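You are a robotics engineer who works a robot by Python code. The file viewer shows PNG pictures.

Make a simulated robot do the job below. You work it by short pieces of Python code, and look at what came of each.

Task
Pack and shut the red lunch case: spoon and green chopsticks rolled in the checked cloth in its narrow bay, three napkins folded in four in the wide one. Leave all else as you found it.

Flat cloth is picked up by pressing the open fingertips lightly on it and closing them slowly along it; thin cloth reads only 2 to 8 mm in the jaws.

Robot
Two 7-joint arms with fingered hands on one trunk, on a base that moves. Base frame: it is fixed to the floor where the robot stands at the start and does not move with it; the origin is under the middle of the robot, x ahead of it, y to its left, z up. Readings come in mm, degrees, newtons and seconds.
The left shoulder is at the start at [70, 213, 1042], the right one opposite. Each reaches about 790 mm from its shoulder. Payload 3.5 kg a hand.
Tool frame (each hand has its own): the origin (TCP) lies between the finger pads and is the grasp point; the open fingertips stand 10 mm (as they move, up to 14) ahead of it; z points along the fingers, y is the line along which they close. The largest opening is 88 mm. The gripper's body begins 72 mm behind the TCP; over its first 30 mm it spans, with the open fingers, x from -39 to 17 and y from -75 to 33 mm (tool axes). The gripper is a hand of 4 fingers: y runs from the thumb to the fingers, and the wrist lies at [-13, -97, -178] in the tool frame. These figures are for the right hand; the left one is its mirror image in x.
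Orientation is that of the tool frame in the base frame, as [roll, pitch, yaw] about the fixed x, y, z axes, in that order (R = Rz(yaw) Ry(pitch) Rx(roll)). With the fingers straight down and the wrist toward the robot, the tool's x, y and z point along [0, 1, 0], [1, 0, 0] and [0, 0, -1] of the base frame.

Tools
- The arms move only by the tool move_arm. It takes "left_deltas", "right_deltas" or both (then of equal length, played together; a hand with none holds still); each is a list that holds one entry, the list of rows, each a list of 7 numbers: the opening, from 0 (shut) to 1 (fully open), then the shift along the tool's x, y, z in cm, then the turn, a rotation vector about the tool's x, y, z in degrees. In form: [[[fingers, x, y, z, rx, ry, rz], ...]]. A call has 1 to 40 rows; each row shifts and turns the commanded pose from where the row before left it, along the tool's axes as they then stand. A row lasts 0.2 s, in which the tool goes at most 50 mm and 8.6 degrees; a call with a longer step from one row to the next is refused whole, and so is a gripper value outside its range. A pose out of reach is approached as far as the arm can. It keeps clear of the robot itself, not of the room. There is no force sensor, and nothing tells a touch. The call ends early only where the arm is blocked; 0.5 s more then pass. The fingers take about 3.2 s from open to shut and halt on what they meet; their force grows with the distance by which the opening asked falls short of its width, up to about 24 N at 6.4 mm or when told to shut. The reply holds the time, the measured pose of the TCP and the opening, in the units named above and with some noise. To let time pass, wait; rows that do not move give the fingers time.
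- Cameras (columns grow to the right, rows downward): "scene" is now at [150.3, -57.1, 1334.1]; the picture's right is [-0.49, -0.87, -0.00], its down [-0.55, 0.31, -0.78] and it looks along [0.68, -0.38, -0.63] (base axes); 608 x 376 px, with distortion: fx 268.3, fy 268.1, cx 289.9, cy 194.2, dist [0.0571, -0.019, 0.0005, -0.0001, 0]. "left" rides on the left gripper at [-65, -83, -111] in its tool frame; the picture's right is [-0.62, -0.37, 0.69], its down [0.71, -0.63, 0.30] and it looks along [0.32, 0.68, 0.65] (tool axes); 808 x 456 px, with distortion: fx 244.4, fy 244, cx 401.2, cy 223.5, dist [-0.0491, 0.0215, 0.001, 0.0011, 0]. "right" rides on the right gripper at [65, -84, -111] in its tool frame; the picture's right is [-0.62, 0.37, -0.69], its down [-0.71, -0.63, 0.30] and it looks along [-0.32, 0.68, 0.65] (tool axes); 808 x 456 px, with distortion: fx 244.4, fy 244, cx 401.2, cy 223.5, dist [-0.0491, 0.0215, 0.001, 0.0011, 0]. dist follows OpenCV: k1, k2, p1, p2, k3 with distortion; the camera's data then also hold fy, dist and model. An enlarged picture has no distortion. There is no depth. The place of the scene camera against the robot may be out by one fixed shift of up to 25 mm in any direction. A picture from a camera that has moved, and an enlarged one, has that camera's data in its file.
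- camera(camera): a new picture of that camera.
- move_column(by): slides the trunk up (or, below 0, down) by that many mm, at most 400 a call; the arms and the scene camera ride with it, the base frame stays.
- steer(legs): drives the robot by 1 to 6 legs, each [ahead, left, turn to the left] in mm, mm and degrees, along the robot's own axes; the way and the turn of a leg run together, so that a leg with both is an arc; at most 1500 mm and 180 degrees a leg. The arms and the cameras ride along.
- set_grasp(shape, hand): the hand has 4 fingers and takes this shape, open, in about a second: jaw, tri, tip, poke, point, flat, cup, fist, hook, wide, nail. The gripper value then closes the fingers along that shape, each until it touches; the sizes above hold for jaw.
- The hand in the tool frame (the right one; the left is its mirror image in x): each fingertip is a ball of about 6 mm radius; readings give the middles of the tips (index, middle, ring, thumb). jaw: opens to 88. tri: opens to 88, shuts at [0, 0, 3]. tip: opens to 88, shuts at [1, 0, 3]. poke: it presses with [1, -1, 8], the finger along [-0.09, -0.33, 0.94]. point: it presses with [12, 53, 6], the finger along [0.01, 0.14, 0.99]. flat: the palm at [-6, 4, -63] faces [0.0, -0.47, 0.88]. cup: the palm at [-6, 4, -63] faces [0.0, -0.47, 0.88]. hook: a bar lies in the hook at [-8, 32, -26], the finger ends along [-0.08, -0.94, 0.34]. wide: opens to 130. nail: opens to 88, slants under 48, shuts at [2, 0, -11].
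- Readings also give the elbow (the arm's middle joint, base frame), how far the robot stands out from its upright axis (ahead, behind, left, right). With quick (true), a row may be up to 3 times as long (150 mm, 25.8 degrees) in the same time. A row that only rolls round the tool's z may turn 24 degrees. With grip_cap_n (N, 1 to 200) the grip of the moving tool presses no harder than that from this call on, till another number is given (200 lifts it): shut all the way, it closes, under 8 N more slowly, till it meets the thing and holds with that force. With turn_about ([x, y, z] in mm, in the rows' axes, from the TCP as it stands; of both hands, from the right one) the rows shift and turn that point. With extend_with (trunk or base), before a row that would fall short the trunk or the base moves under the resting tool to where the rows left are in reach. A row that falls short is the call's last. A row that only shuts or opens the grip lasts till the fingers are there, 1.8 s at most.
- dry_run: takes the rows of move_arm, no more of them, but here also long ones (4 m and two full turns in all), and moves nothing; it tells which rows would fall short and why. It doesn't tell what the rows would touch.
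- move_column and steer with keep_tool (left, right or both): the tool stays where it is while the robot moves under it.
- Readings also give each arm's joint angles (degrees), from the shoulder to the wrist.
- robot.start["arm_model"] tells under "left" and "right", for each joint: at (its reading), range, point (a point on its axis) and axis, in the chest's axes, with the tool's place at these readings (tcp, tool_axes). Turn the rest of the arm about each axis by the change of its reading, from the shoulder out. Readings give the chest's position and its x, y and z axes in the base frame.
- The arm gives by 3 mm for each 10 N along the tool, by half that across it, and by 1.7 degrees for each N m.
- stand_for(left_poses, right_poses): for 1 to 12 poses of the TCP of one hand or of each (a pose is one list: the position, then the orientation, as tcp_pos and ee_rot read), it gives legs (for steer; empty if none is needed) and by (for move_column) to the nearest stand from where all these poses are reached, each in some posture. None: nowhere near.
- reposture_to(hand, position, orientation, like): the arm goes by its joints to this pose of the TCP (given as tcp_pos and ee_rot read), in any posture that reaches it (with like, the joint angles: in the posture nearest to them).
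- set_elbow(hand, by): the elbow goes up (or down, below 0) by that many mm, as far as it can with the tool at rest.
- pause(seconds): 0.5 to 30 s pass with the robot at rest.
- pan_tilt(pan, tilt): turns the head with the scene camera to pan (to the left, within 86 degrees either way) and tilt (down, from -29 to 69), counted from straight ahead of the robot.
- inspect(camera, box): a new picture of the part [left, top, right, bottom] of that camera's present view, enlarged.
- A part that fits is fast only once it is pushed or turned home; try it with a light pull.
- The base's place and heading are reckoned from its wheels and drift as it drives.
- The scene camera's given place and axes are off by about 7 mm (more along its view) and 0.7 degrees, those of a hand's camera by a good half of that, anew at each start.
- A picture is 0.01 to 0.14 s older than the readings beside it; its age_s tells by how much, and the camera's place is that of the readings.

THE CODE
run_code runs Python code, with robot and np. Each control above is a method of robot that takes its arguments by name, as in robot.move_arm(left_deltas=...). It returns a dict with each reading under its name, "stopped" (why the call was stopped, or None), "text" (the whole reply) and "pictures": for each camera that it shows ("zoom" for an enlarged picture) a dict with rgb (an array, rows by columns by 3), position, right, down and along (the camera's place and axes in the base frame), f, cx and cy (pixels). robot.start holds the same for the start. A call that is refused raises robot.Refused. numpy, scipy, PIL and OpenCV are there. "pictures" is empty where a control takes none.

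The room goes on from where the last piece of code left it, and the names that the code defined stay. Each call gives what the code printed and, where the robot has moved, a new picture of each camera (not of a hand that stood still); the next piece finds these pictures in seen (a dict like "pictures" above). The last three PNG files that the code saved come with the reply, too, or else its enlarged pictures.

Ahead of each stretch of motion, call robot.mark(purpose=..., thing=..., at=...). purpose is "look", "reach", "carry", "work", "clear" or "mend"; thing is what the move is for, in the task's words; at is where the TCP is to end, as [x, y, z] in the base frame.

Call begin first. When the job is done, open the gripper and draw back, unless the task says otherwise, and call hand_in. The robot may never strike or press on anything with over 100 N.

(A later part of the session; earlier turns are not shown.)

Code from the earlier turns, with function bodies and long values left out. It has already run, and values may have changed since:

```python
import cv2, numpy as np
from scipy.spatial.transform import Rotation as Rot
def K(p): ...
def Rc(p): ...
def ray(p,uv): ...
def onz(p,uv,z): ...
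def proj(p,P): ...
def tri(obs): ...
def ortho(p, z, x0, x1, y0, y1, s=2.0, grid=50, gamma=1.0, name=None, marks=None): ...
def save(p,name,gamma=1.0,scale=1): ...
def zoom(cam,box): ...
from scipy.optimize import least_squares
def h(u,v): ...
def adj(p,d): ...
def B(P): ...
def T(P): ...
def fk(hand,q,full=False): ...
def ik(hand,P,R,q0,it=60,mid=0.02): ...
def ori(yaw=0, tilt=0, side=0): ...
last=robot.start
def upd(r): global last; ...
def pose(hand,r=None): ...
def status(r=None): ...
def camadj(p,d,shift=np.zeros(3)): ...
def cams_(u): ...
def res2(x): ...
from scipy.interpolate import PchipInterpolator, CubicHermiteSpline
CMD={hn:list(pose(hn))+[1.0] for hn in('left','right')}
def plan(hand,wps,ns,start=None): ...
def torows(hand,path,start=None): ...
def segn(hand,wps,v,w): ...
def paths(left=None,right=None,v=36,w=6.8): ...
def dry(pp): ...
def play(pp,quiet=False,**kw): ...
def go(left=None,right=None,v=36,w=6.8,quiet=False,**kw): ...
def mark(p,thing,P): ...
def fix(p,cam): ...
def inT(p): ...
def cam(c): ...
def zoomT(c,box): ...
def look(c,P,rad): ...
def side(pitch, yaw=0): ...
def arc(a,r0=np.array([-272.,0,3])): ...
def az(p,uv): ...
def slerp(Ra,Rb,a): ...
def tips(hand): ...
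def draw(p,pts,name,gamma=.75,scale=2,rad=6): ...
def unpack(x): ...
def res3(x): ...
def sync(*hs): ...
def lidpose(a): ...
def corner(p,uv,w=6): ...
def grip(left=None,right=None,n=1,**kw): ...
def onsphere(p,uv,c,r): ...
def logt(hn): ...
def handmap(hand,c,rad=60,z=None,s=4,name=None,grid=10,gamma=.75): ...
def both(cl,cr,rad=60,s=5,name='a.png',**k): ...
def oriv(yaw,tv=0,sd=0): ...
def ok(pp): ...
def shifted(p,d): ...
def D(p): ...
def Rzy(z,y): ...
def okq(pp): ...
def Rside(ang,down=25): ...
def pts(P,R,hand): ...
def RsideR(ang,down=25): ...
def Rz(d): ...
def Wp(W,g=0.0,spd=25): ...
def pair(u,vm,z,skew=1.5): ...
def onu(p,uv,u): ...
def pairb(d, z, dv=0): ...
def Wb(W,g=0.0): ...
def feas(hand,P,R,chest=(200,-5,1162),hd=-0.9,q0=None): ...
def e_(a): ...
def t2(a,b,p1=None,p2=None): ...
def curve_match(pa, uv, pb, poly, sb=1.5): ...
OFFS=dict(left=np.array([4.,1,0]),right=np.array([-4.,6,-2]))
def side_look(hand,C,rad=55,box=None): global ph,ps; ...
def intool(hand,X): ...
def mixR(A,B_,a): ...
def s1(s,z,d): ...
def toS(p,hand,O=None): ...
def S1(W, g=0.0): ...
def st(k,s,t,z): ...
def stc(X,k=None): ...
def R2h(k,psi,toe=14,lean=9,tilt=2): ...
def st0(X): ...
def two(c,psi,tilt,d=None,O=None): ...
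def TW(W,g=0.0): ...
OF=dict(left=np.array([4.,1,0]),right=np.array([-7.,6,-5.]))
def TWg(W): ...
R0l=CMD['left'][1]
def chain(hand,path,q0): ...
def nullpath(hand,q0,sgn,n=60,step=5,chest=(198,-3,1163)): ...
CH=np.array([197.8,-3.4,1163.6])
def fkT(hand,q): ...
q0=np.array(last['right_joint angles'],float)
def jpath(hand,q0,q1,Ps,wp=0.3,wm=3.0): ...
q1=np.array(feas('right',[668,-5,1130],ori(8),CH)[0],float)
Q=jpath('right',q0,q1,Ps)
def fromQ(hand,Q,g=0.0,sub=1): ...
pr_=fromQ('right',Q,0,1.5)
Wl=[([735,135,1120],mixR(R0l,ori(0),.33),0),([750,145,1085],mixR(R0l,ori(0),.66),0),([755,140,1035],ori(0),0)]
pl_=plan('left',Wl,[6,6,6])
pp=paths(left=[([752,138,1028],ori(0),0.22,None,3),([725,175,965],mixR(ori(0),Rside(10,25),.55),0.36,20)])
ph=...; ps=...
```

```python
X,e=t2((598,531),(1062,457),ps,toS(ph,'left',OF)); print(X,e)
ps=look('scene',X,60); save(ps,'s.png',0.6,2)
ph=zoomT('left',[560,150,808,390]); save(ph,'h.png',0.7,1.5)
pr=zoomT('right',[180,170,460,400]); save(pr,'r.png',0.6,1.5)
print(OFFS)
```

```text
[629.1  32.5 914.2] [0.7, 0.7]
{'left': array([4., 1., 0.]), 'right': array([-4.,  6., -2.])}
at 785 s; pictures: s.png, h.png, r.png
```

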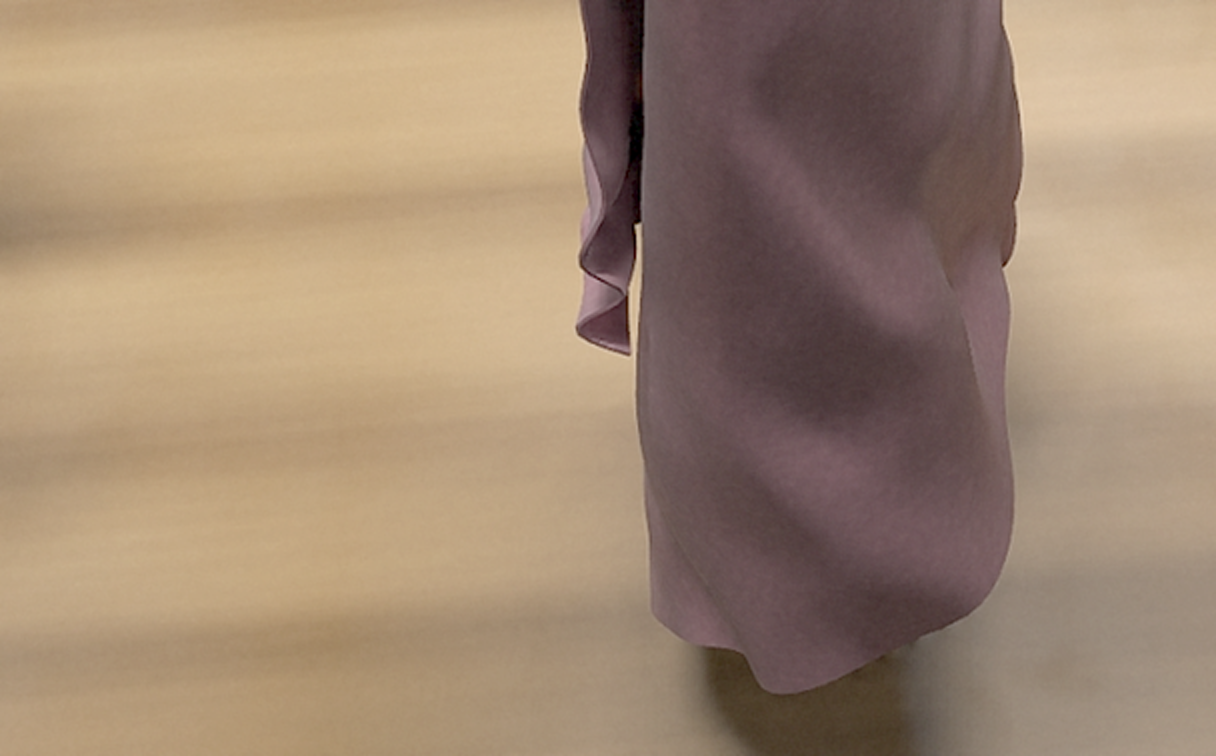

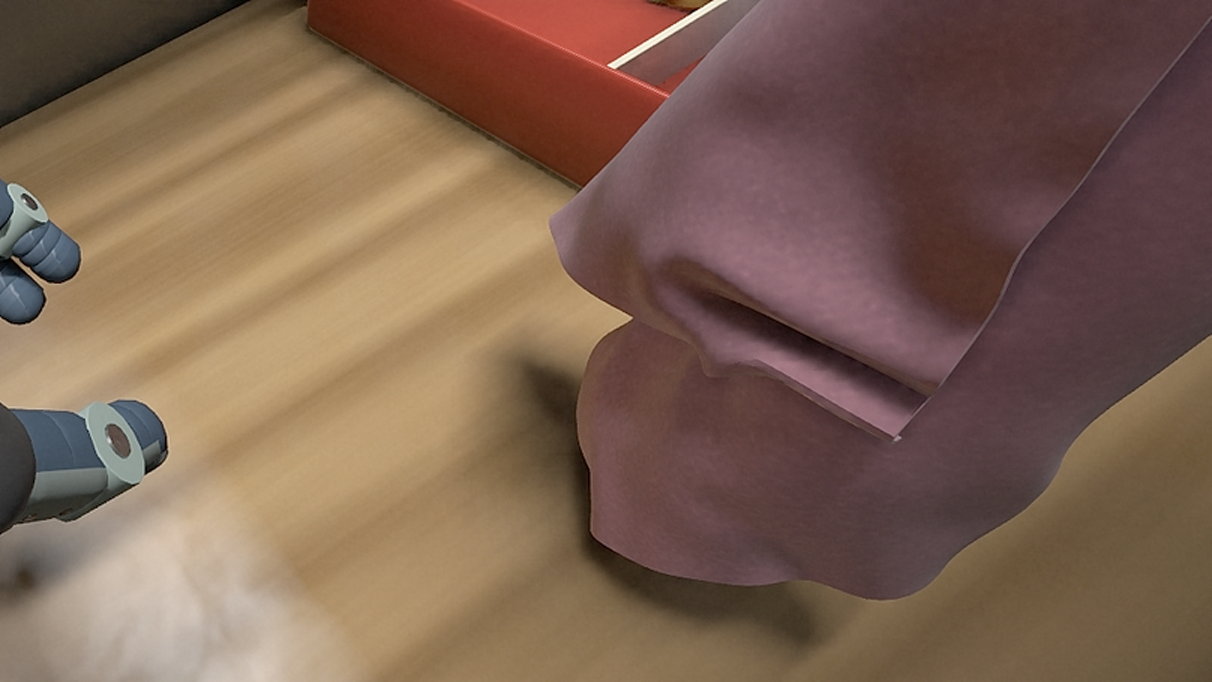

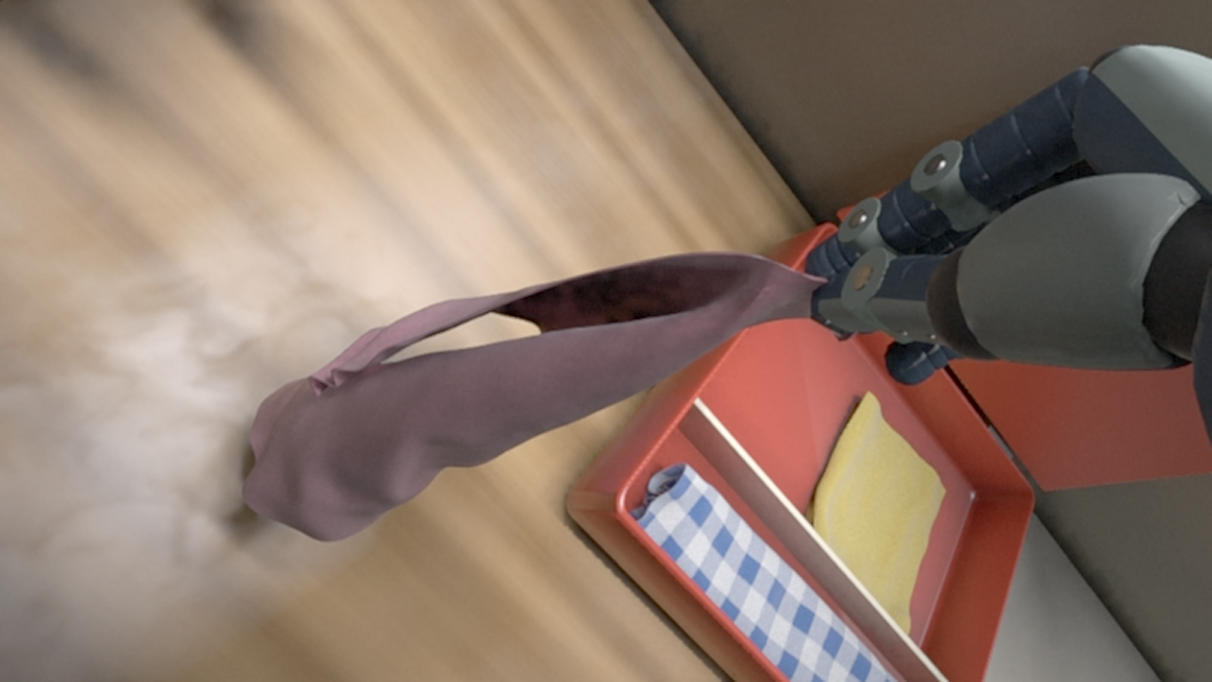

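```python
phs=toS(ph,'left',OF); prs=toS(pr,'right',OF)
print('corner s+l',t2((630,354),(898,440),ps,phs))
print('corner l+r',tri([(phs,np.array([898,440])/1.5),(prs,np.array([318,394])/1.5)]))
print('fold s+l',t2((640,222),(553,222),ps,phs))
print('pleat',t2((582,265),(940,385),ps,phs),t2((622,292),(928,398),ps,phs))
Pp=pose('right')[0]-OF['right']
Xc=t2((630,354),(898,440),ps,phs)[0]; Xf=t2((640,222),(553,222),ps,phs)[0]
for yaw,PP in [(-45,[715,-30,1135]),(-55,[715,-30,1135]),(-60,[730,-35,1135])]:
    Pn=np.array(PP)-OF['right']; c_=Pn+Rz(yaw-8)@(Xc-Pp); f_=Pn+Rz(yaw-8)@(Xf-Pp)
    print(yaw,c_,f_,np.degrees(np.arctan2(*(c_-f_)[1::-1])),okq(paths(right=[(PP,ori(yaw),0)])),feas('right',PP,ori(yaw),CH,q0=last['right_joint angles']))
    for a in (-35,-25,-15): print('  ',a,feas('left',c_,Rside(a,20),CH,q0=last['left_joint angles']))
```

```text
corner s+l (array([628.8,  31.9, 913.3]), [0.8, 0.8])
corner l+r (array([630. ,  29.7, 911.3]), [2.2, 2.2])
fold s+l (array([688.9,  28.7, 893.9]), [21.3, 21.3])
pleat (array([633.2,  36.4, 935.9]), [0.4, 0.4]) (array([632.2,  31.5, 927.1]), [0.9, 0.9])
-45 [728.3  26.1 918.5] [761.9 -23.9 899.1] 123.92317329769926 False ([148, -21, 41, 75, 69, -42, 29], 0, 0, 2)
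   -35 ([77, 34, 51, 114, -55, 59, -39], 0, 0, 29)
   -25 ([84, 38, 47, 114, -41, 46, -27], 0, 0, 30)
   -15 ([88, 40, 44, 110, -35, 31, -22], 0, 0, 34)
-55 [739.   24.  918.5] [763.4 -31.  899.1] 113.92317329769931 False ([146, -23, 35, 67, 73, -51, 31], 22, 4, 0)
   -35 ([83, 31, 47, 112, -50, 60, -30], 0, 0, 32)
   -25 ([85, 37, 47, 111, -39, 45, -23], 0, 0, 33)
   -15 ([89, 39, 45, 108, -34, 30, -19], 0, 0, 36)
-60 [759.1  17.3 918.5] [778.7 -39.6 899.1] 108.92317329769925 False ([144, -23, 25, 61, 69, -59, 33], 48, 9, 0)
   -35 ([86, 29, 46, 108, -40, 60, -18], 0, 0, 36)
   -25 ([87, 34, 46, 107, -35, 45, -16], 0, 0, 37)
   -15 ([89, 36, 45, 103, -31, 29, -15], 0, 0, 41)
at 785 s; pictures: scene
```

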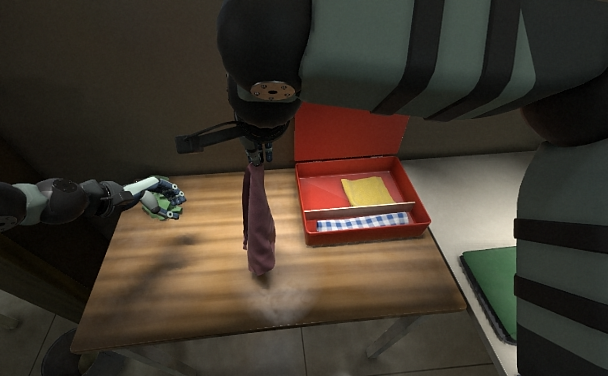

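```python
for yaw in (-25,-35,-45):
  for PP in ([690,-40,1132],[670,-40,1132],[700,-55,1132]):
    for sd in (0,12):
        Rr=Rot.from_euler('x',sd,degrees=True).as_matrix()@ori(yaw)
        Pn=np.array(PP)-OF['right']; c_=Pn+Rz(yaw-8)@(Xc-Pp); a=174+yaw-8; ang=90-a
        Rl=Rside(ang,20)
        print(yaw,PP,sd,okq(paths(right=[(PP,Rr,0)])),c_.round(0),ang,feas('left',c_-35*Rl[:,2],Rl,CH,q0=last['left_joint angles']))
```

```text
-25 [690, -40, 1132] 0 True [682.  14. 916.] -51 ([97, 14, 37, 129, -13, 104, 26], 0, 0, 11)
-25 [690, -40, 1132] 12 True [682.  14. 916.] -51 ([97, 14, 37, 129, -13, 104, 26], 0, 0, 11)
-25 [670, -40, 1132] 0 True [662.  14. 916.] -51 ([95, 14, 38, 132, -9, 108, 29], 0, 0, 7)
-25 [670, -40, 1132] 12 True [662.  14. 916.] -51 ([95, 14, 38, 132, -9, 108, 29], 0, 0, 7)
-25 [700, -55, 1132] 0 True [692.  -1. 916.] -51 ([94, 14, 40, 126, -15, 102, 21], 0, 0, 13)
-25 [700, -55, 1132] 12 True [692.  -1. 916.] -51 ([94, 14, 40, 126, -15, 102, 21], 0, 0, 13)
-35 [690, -40, 1132] 0 True [692.  16. 916.] -41 ([21, 30, 108, 127, -67, 48, -103], 0, 0, 17)
-35 [690, -40, 1132] 12 True [692.  16. 916.] -41 ([21, 30, 108, 127, -67, 48, -103], 0, 0, 17)
-35 [670, -40, 1132] 0 True [672.  16. 916.] -41 ([13, 28, 112, 131, -68, 44, -111], 0, 0, 13)
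-35 [670, -40, 1132] 12 True [672.  16. 916.] -41 ([13, 28, 112, 131, -68, 44, -111], 0, 0, 13)
-35 [700, -55, 1132] 0 True [702.   1. 916.] -41 ([23, 27, 107, 124, -68, 49, -103], 0, 0, 16)
-35 [700, -55, 1132] 12 True [702.   1. 916.] -41 ([23, 27, 107, 124, -68, 49, -103], 0, 0, 16)
-45 [690, -40, 1132] 0 True [703.  16. 916.] -31 ([60, 46, 69, 125, -54, 50, -58], 0, 0, 19)
-45 [690, -40, 1132] 12 True [703.  16. 916.] -31 ([60, 46, 69, 125, -54, 50, -58], 0, 0, 19)
-45 [670, -40, 1132] 0 True [683.  16. 916.] -31 ([48, 47, 79, 129, -56, 48, -70], 0, 0, 15)
-45 [670, -40, 1132] 12 True [683.  16. 916.] -31 ([48, 47, 79, 129, -56, 48, -70], 0, 0, 15)
-45 [700, -55, 1132] 0 True [713.   1. 916.] -31 ([65, 42, 65, 122, -54, 53, -54], 0, 0, 22)
-45 [700, -55, 1132] 12 True [713.   1. 916.] -31 ([65, 42, 65, 122, -54, 53, -54], 0, 0, 22)
at 785 s; pictures: scene
```

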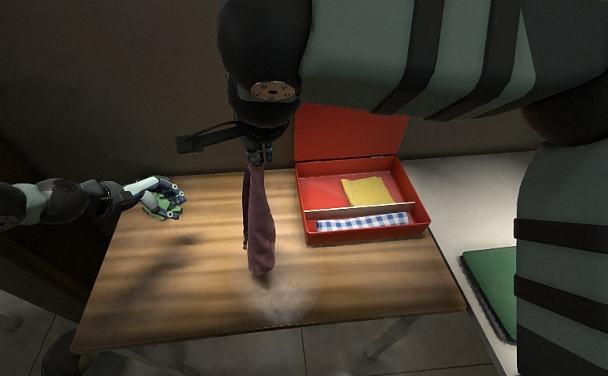

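```python
yaw=-52; PP=np.array([690,-45,1132.]); Rr=Rot.from_euler('x',6,degrees=True).as_matrix()@ori(yaw)
Pn=PP-OF['right']; c_=Pn+Rz(yaw-8)@(Xc-Pp); ang=90-(174+yaw-8); Rl=Rside(ang,22)
Pl=c_+OF['left']-Rl@[10.5,0,55]
pp=paths(left=[(Pl,Rl,0.3,None,14)],right=[(PP,Rr,0,None,14)])
print(c_,ang,Pl)
if ok(pp):
    mark('reach','pink napkin corner',Pl); play(pp); upd(robot.pause(seconds=3)); side_look('left',c_,70,[258,110,608,390]); status()
```

```text
[710.8   9.8 915.5] -24 [695.7  53.8 945.9]
left at [696.1  54.2 945.7] err [ 0.4  0.4 -0.2] 0.1 deg w 27.3
right at [ 689.2  -45.  1131.4] err [-0.8  0.  -0.6] 0.3 deg w 0.0
left [696.1  54.3 945.7] z [0.38, -0.85, -0.37] y [0.91, 0.41, 0.0] w 27.3 jaw q [93.0, 45.0, 39.0, 126.0, -44.0, 47.0, -31.0] elb [ 495.  399. 1154.]
right [ 689.5  -44.6 1131.9] z [0.0, 0.1, -0.99] y [0.62, -0.78, -0.08] w 0.0 jaw q [151.0, -13.0, 48.0, 84.0, 72.0, -40.0, 39.0] elb [ 418. -134. 1401.]
t 791.9 stopped None chest [ 198.4   -1.9 1163.3] base [189.0, -50.9, -15.1]
at 793 s; pictures: scene, right, left, s.png, h.png
```

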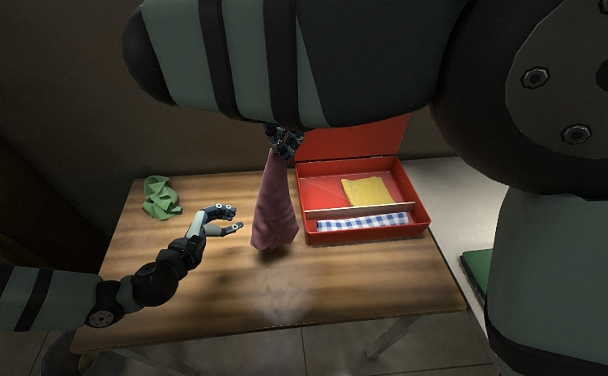

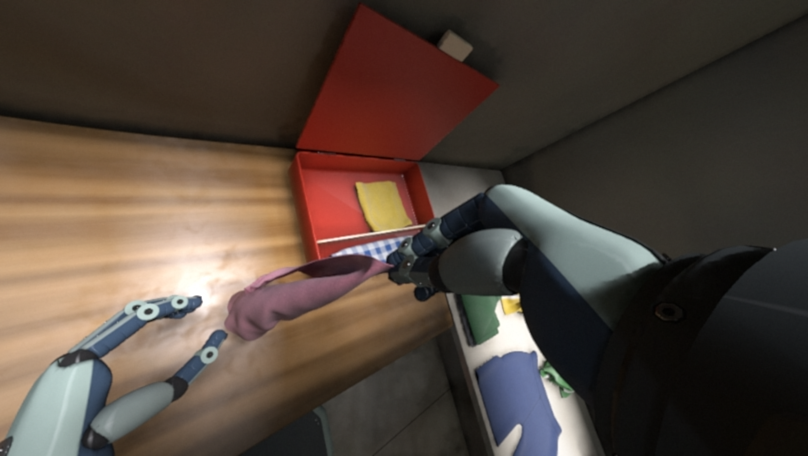

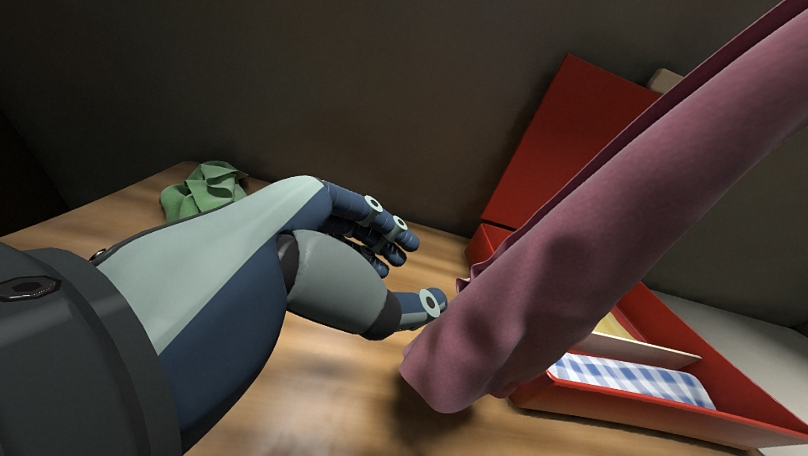

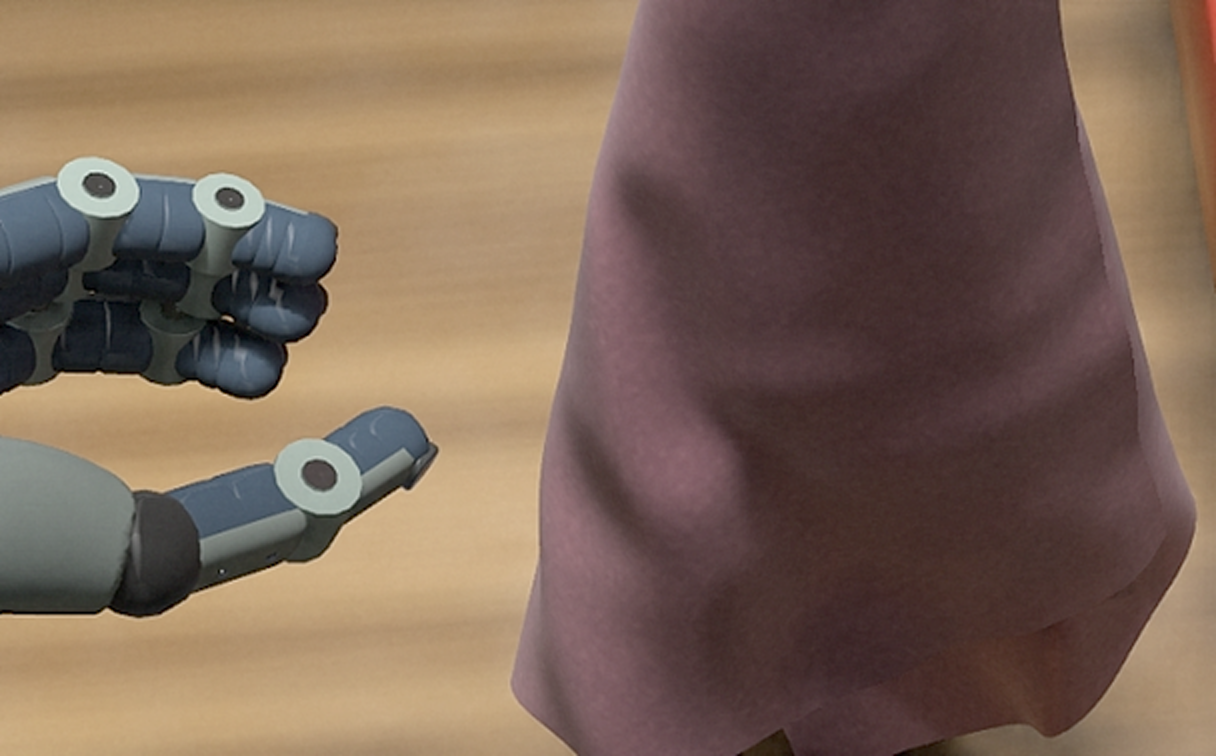

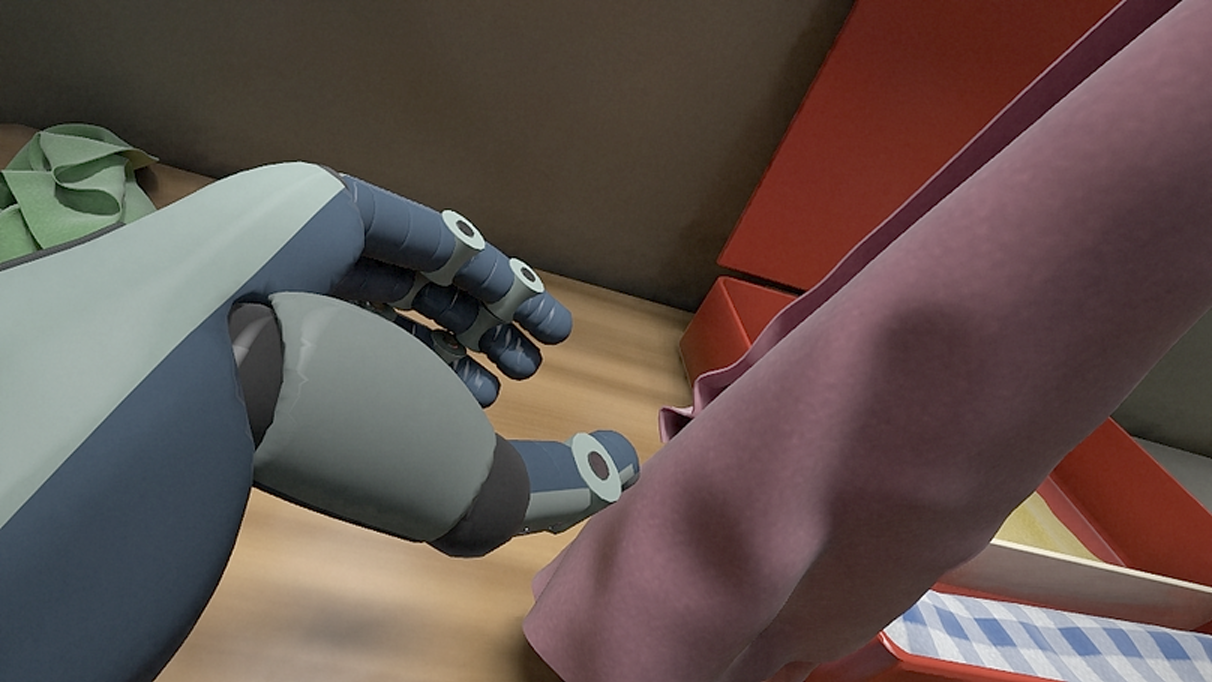

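```python
def hh_look(boxr,boxl):
    global pr,ph,prs,phs
    pr=zoomT('right',boxr); save(pr,'r.png',0.7,1.5); ph=zoomT('left',boxl); save(ph,'h.png',0.7,1.5)
    prs=toS(pr,'right',OF); phs=toS(ph,'left',OF)
hh_look([170,250,320,370],[380,210,560,350])
print(proj(prs,[c_])*1.5,proj(phs,[c_])*1.5)
print('tips in r',proj(prs,tips('left')-OF['left'])*1.5)
```

```text
[[583.8 268.8]] [[531.4 400.2]]
tips in r [[274.1 332.1]
 [235.3 352.5]
 [183.7 390.4]
 [410.2 523.1]]
at 793 s; pictures: r.png, h.png
```

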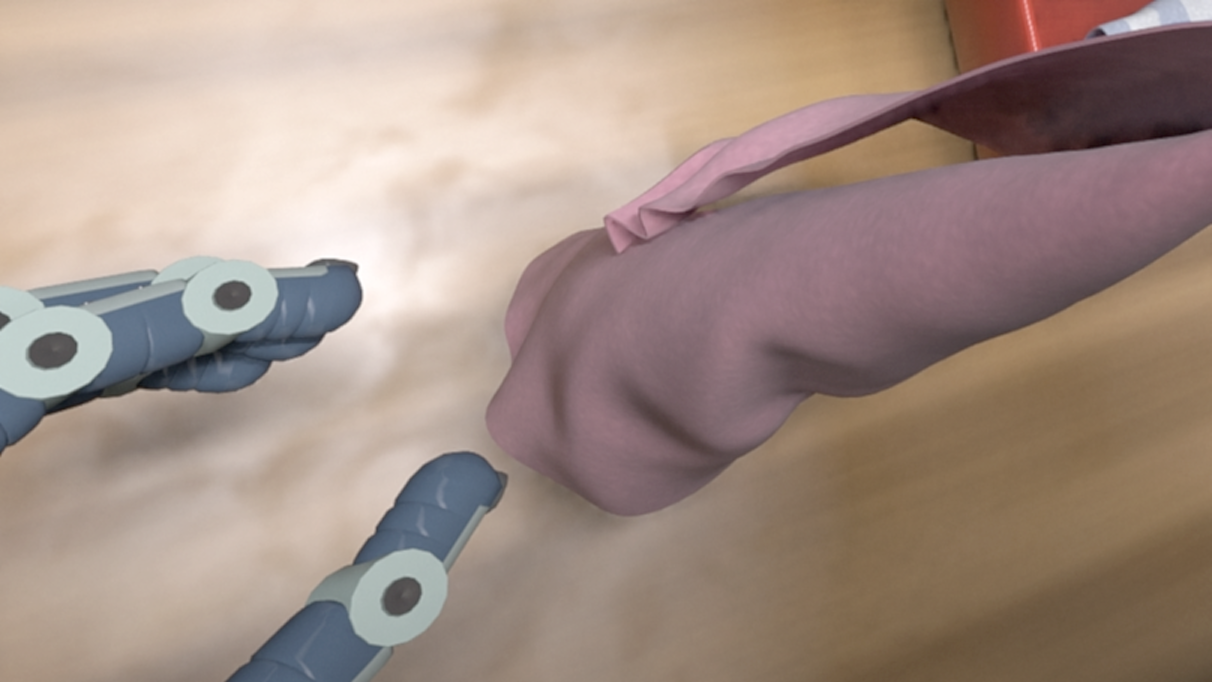

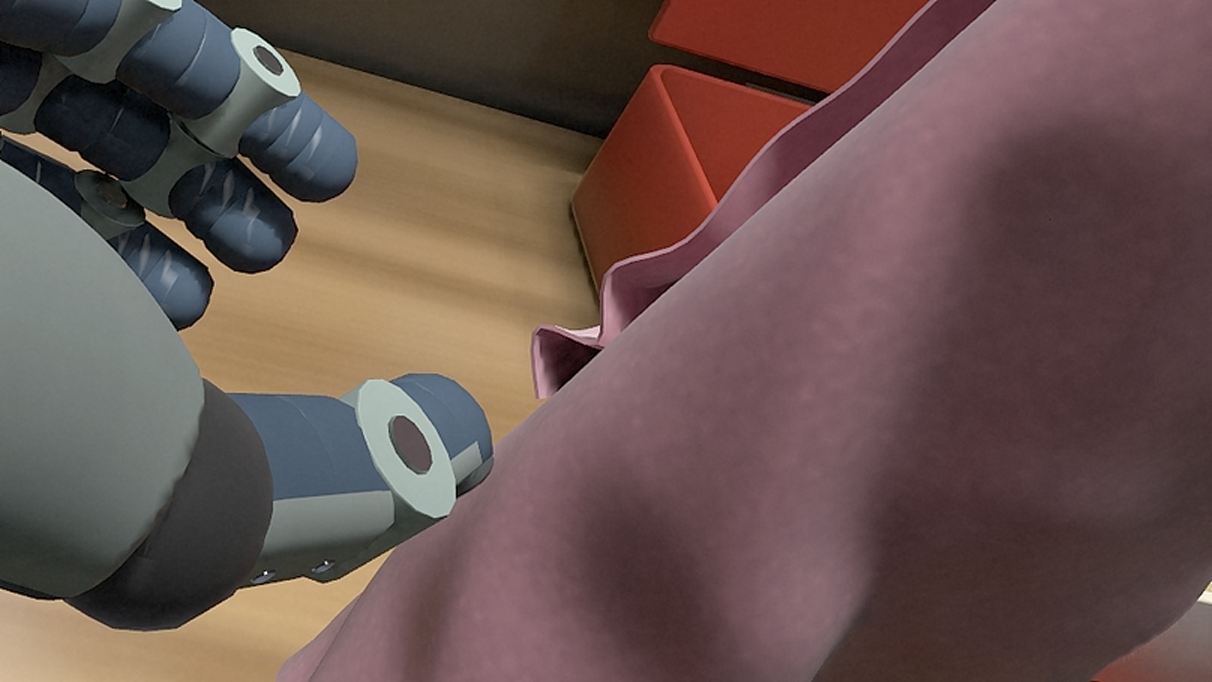

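```python
def fitcam(p,Xs,uvs):
    def r(x):
        q=dict(p); q['position']=np.array(p['position'])+x
        return np.r_[(proj(q,Xs)*1.5-uvs).ravel(),x*0.3]
    s=least_squares(r,np.zeros(3)); q=dict(p); q['position']=np.array(p['position'])+s.x; print('shift',s.x,np.abs(s.fun).max()); return q
tp=tips('left')-OF['left']
prc=fitcam(prs,tp[[0,3]],np.array([[330,297],[463,488]]))
Xc,e=tri([(phs,np.array([538,398])/1.5),(prc,np.array([618,252])/1.5)]); print(Xc,e,intool('left',Xc))
for a,b in [((535,330),(605,218)),((606,280),(640,210))]:
    X,e=tri([(phs,np.array(a)/1.5),(prc,np.array(b)/1.5)]); print(X,e,intool('left',X))
P_,R_=pose('left'); P_=P_-OF['left']
def tang(p,poly,sc,xp):
    out=[]
    for uv in poly:
        o,d=ray(p,np.array(uv)/sc); o=R_.T@(o-P_); d=R_.T@d
        out.append([(o+d*(zz-o[2])/d[2]).round(0).tolist() for zz in (30,55)] if abs(d[2])>.3 else [(o+d*(yy-o[1])/d[1]).round(0).tolist() for yy in (-30,-10,5)])
    return out
print('scene'); [print(x) for x in tang(ps,[(600,140),(575,300),(545,450),(538,560)],2,0)]
print('left'); [print(x) for x in tang(phs,[(700,265),(600,350),(540,405),(450,515)],1.5,0)]
```

```text
shift [-3.2  7.3 -4. ] 2.2005051783366656
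[708.7  11.3 918.8] [0.7, 0.7] [ 8.1 -1.8 51.9]
[715.7  13.6 925.6] [0.6, 0.6] [ 1.5  5.5 50.1]
[714.6   9.4 939.6] [0.9, 0.9] [-12.7   2.8  48. ]
scene
[[-56.0, -12.0, 30.0], [-21.0, 20.0, 55.0]]
[[-28.0, -19.0, 30.0], [10.0, 12.0, 55.0]]
[[2.0, -24.0, 30.0], [42.0, 6.0, 55.0]]
[[21.0, -32.0, 30.0], [62.0, -3.0, 55.0]]
left
[[-29.0, -14.0, 30.0], [-24.0, -3.0, 55.0]]
[[-12.0, -14.0, 30.0], [-4.0, -2.0, 55.0]]
[[-1.0, -14.0, 30.0], [9.0, -2.0, 55.0]]
[[18.0, -16.0, 30.0], [33.0, -5.0, 55.0]]
at 793 s; pictures: none, as the robot has not moved
```

```python
polyR=[(640,210),(690,209),(715,178),(760,165),(810,140),(900,102),(960,75),(1100,38)]
for uv in [(680,242),(715,212),(750,160),(790,122),(850,80),(925,5)]:
    X,e=curve_match(phs,np.array(uv)/1.5,prc,polyR); print(uv,X,e,intool('left',X))
print('right silhouettes of body')
for uv in [(700,212),(780,193),(880,175),(1000,157)]:
    o,d=ray(prc,np.array(uv)/1.5); o=R_.T@(o-P_); d=R_.T@d
    print([(o+d*(xx-o[0])/d[0]).round(0).tolist() for xx in (-60,-30,0)])
```

```text
(680, 242) [713.1   2.9 950.5] 0.2 [-24.8  -1.2  48.9]
(715, 212) [716.9  -1.7 954.4] 0.1 [-30.6   0.4  52.8]
(750, 160) [716.4  -1.  964.7] 0.7 [-39.8   0.3  48.1]
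(790, 122) [715.8  -2.2 972.4] 0.2 [-47.3  -0.8  46.1]
(850, 80) [716.3  -6.2 980.6] 0.6 [-56.3  -1.9  46.6]
(925, 5) [716.9  -9.  993.2] 0.6 [-69.1  -2.5  44.5]
right silhouettes of body
[[-60.0, -2.0, 26.0], [-30.0, -3.0, 46.0], [0.0, -4.0, 65.0]]
[[-60.0, -7.0, 40.0], [-30.0, -9.0, 61.0], [0.0, -10.0, 82.0]]
[[-60.0, -15.0, 58.0], [-30.0, -18.0, 81.0], [0.0, -21.0, 105.0]]
[[-60.0, -28.0, 83.0], [-30.0, -32.0, 110.0], [0.0, -36.0, 136.0]]
at 793 s; pictures: none, as the robot has not moved
```

```python
ps=look('scene',[700,-25,1050],75); save(ps,'s.png',0.55,2)
pr2=zoomT('right',[270,210,420,330]); save(pr2,'r.png',0.6,1.5)
ph2=zoomT('left',[560,0,808,200]); save(ph2,'h.png',0.6,1.5)
```

```text
at 793 s; pictures: s.png, r.png, h.png
```

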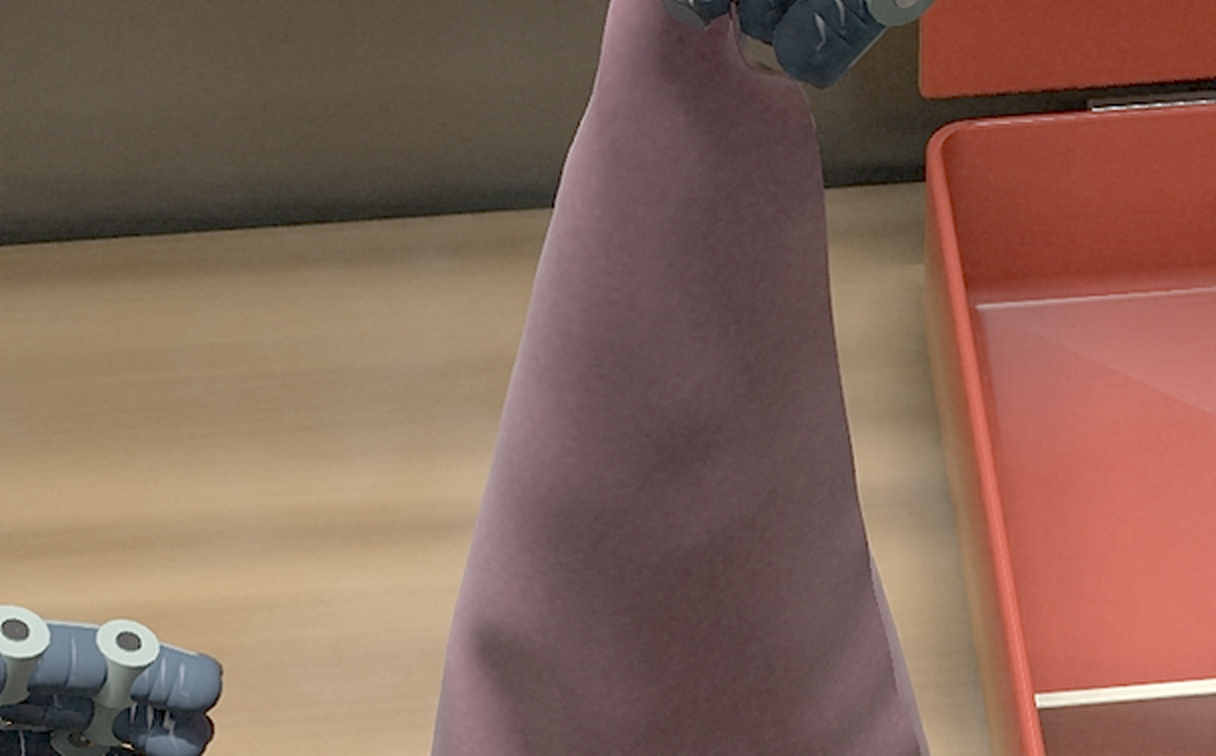

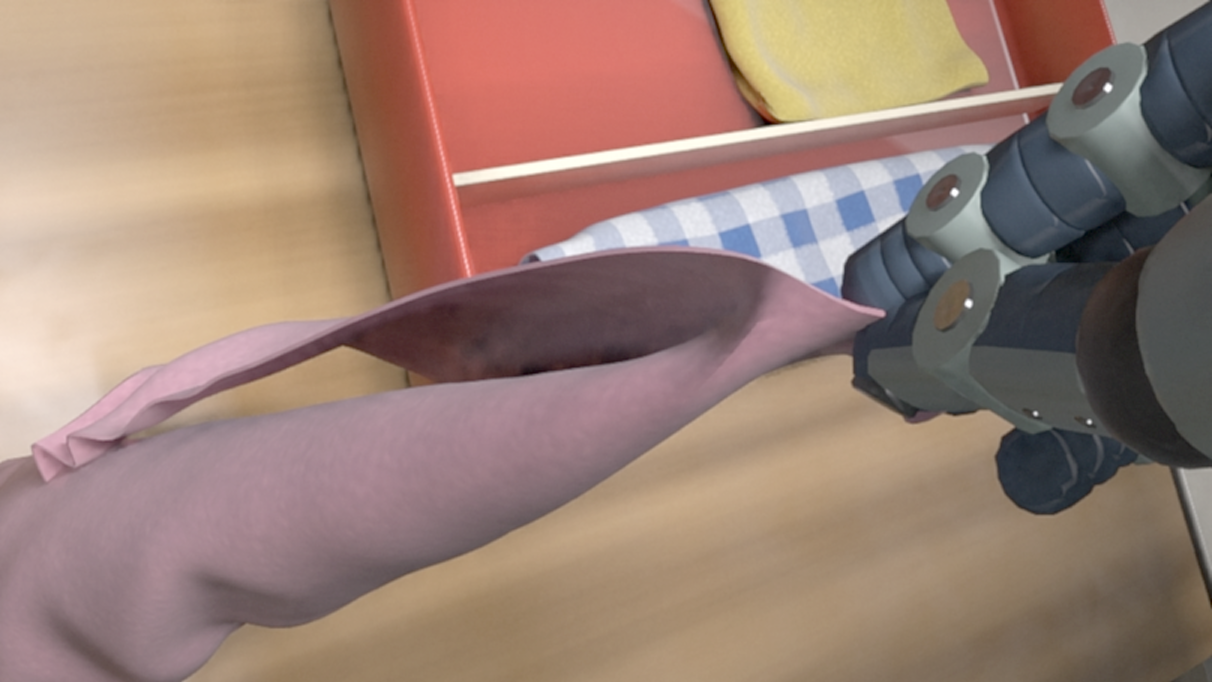

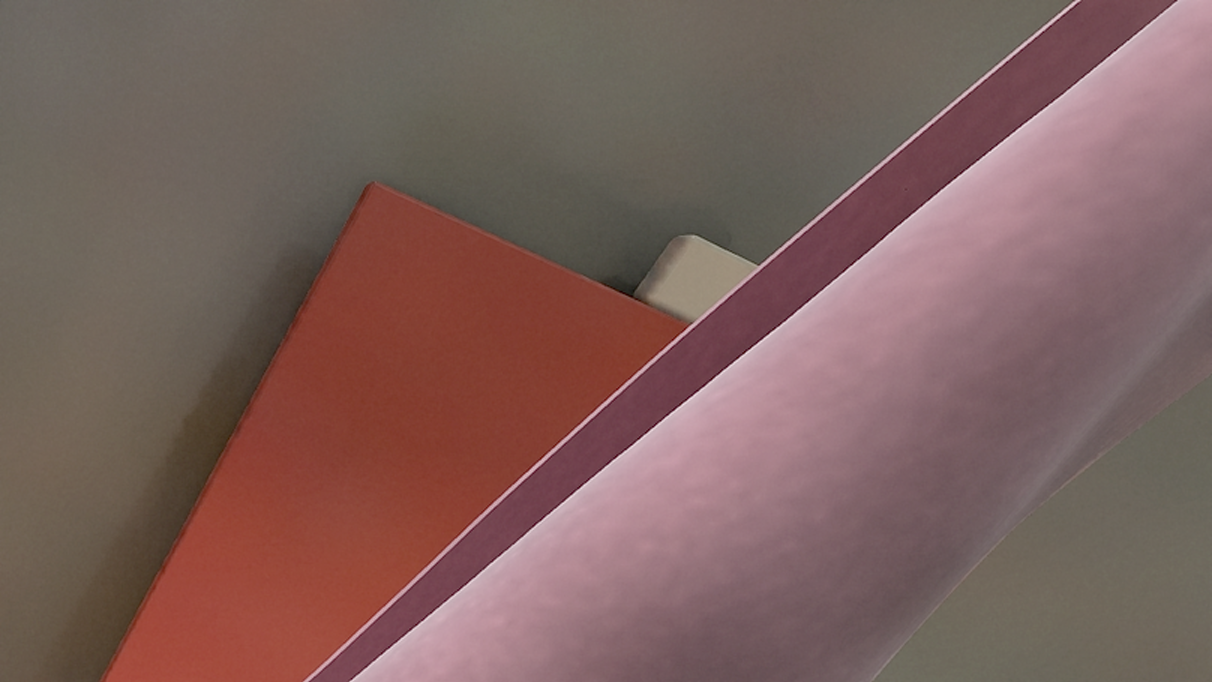

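```python
prc2=toS(pr2,'right',OF); prc2['position']=prc2['position']+np.array([-3.2,7.3,-4]); phs2=toS(ph2,'left',OF)
polyR=[(130,432),(200,385),(340,327),(400,300),(470,277),(560,257),(650,248),(720,251),(770,267),(850,303)]
bodyR=[(130,440),(200,421),(300,405),(400,388),(520,376),(620,361),(680,343),(725,318)]
ED=[]
for uv in [(305,680),(500,497),(690,325),(880,168),(1075,2)]:
    X,e=curve_match(phs2,np.array(uv)/1.5,prc2,polyR); print(uv,X,e,intool('left',X)); ED.append(X)
for uv in [(355,680),(560,505),(760,340),(960,175),(1175,2)]:
    X,e=curve_match(phs2,np.array(uv)/1.5,prc2,bodyR); print('body',uv,X,e,intool('left',X))
print('scene silhouette')
for uv in [(590,100),(555,205),(520,350),(485,500),(455,620)]:
    o,d=ray(ps,h(*uv)); print([(o+d*(uu-o[0])/d[0]).round(0).tolist() for uu in (690,705,720)])
```

```text
(305, 680) [ 716.9  -11.3 1002.4] 1.3 [-78.4  -3.5  43. ]
(500, 497) [ 717.6  -19.9 1038.4] 1.0 [-114.8   -6.3   37.1]
(690, 325) [ 716.4  -25.4 1065. ] 0.6 [-141.2   -9.6   31.4]
(880, 168) [ 714.   -29.9 1084.4] 1.3 [-160.4  -13.6   27.1]
(1075, 2) [ 711.   -32.1 1100.3] 1.6 [-175.4  -17.3   21.9]
body (355, 680) [ 707.6  -11.4 1007.7] 1.3 [-81.9 -12.   37.6]
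body (560, 505) [ 704.6  -17.1 1040.4] 1.1 [-113.8  -17.1   29.1]
body (760, 340) [ 701.8  -21.2 1063.6] 1.2 [-136.3  -21.3   22.9]
body (960, 175) [ 700.1  -24.9 1081.8] 0.9 [-154.2  -24.3   18.6]
body (1175, 2) [ 699.   -28.8 1097.3] 0.8 [-169.7  -26.9   15.7]
scene silhouette
[[690.0, -28.0, 1114.0], [705.0, -28.0, 1100.0], [720.0, -28.0, 1085.0]]
[[690.0, -22.0, 1093.0], [705.0, -21.0, 1078.0], [720.0, -21.0, 1062.0]]
[[690.0, -14.0, 1061.0], [705.0, -13.0, 1044.0], [720.0, -12.0, 1028.0]]
[[690.0, -5.0, 1025.0], [705.0, -4.0, 1006.0], [720.0, -3.0, 988.0]]
[[690.0, 3.0, 993.0], [705.0, 5.0, 973.0], [720.0, 6.0, 954.0]]
at 793 s; pictures: none, as the robot has not moved
```

```python
Ee=np.array([717.3,-21,1043]); Rl=Rside(-10,20)
Pl=Ee+OF['left']-Rl@[0,-2,16]
pp=paths(left=[(Pl-Rl@[0,0,16]-[0,0,25],Rl,0.17,22),(Pl,Rl,0.15,10)])
if ok(pp):
    mark('reach','pink napkin edge',Pl); play(pp); hh_look([270,210,420,330],[350,190,530,330]); status()
```

```text
left at [ 720.5   -4.1 1048.4] err [-0.1  0.8 -0.1] 0.3 deg w 14.8
left [ 720.5   -4.1 1048.4] z [0.17, -0.92, -0.34] y [0.98, 0.18, -0.0] w 14.8 jaw q [116.0, 40.0, 44.0, 122.0, -14.0, 32.0, 1.0] elb [ 494.  381. 1248.]
right [ 689.5  -44.7 1131.9] z [0.0, 0.1, -0.99] y [0.62, -0.78, -0.08] w 0.0 jaw q [151.0, -13.0, 48.0, 84.0, 72.0, -40.0, 39.0] elb [ 418. -134. 1401.]
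t 795.2 stopped None chest [ 198.6   -2.  1163.3] base [189.0, -50.9, -15.1]
at 796 s; pictures: scene, left, r.png, h.png
```

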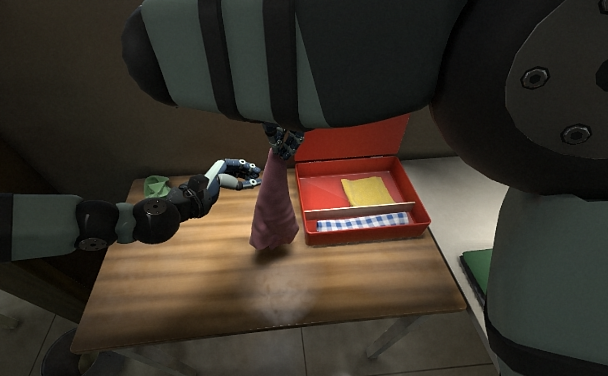

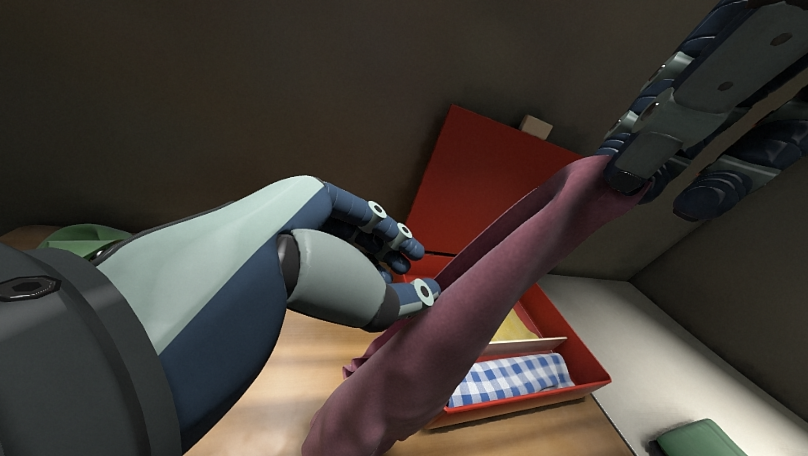

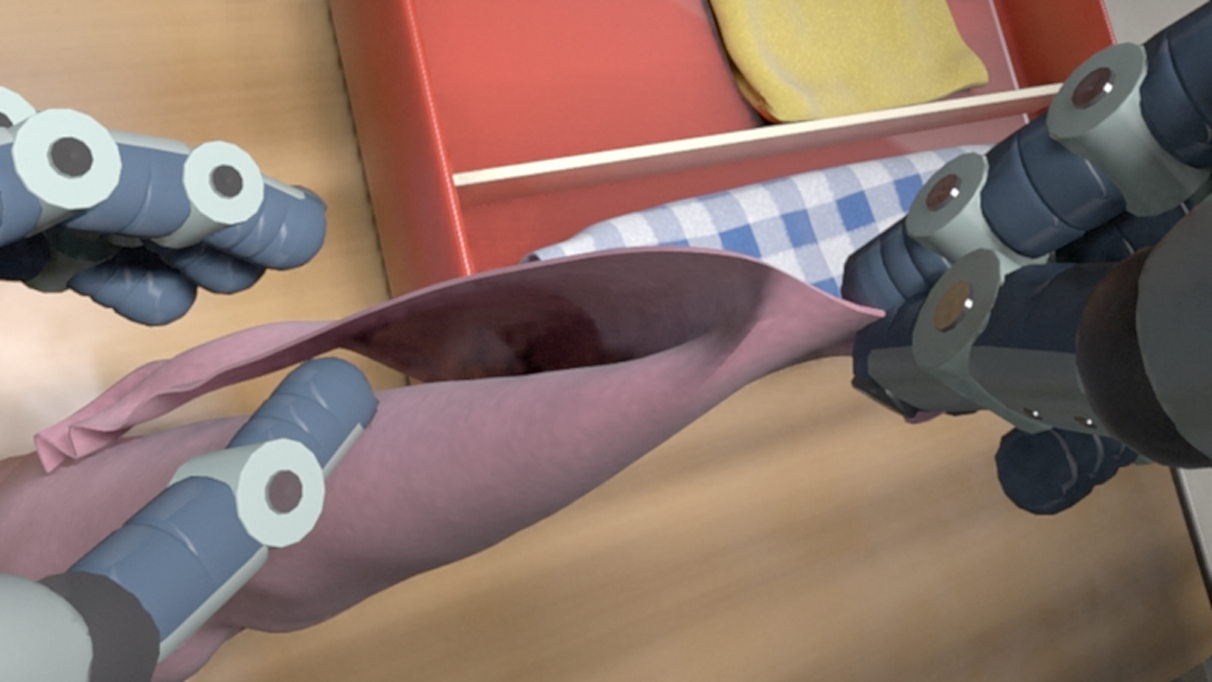

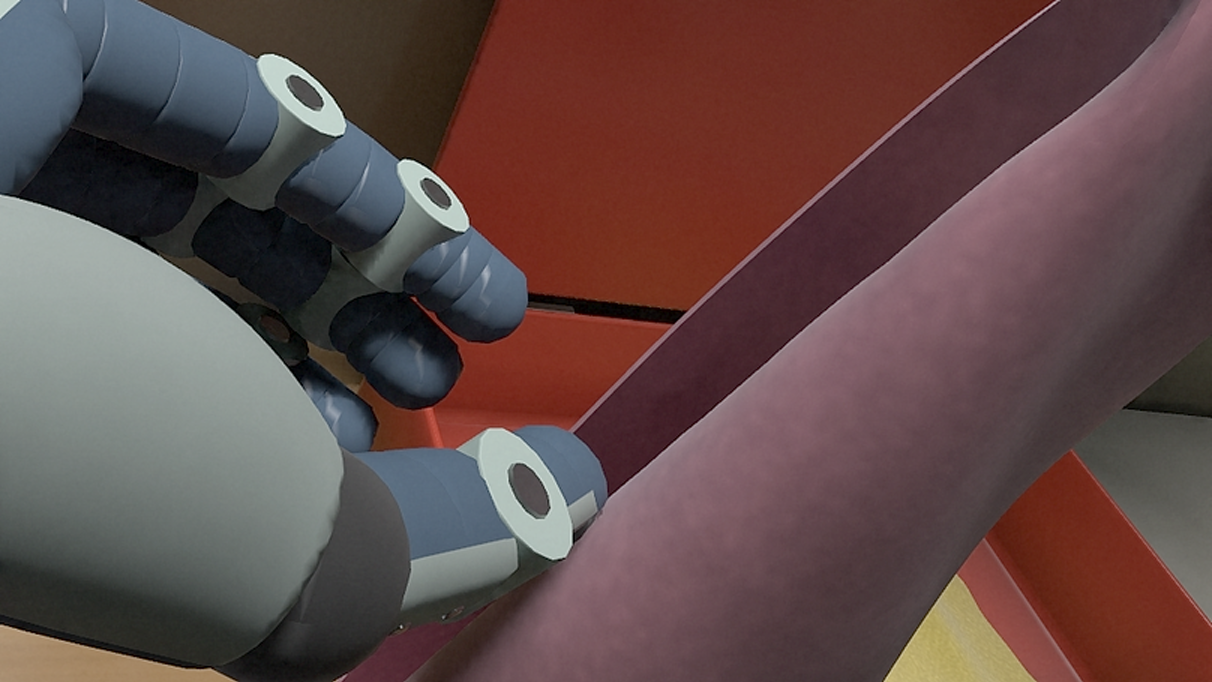

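```python
Pl2=Pl+Rl@[0,5,30]
mark('reach','pink napkin edge',Pl2); go(left=[(Pl2,Rl,0.12,7)]); hh_look([240,210,420,350],[330,190,530,350])
```

```text
left at [ 730.8  -31.3 1038.3] err [0.3 0.5 0.1] 0.4 deg w 10.1
at 798 s; pictures: scene, left, r.png, h.png
```

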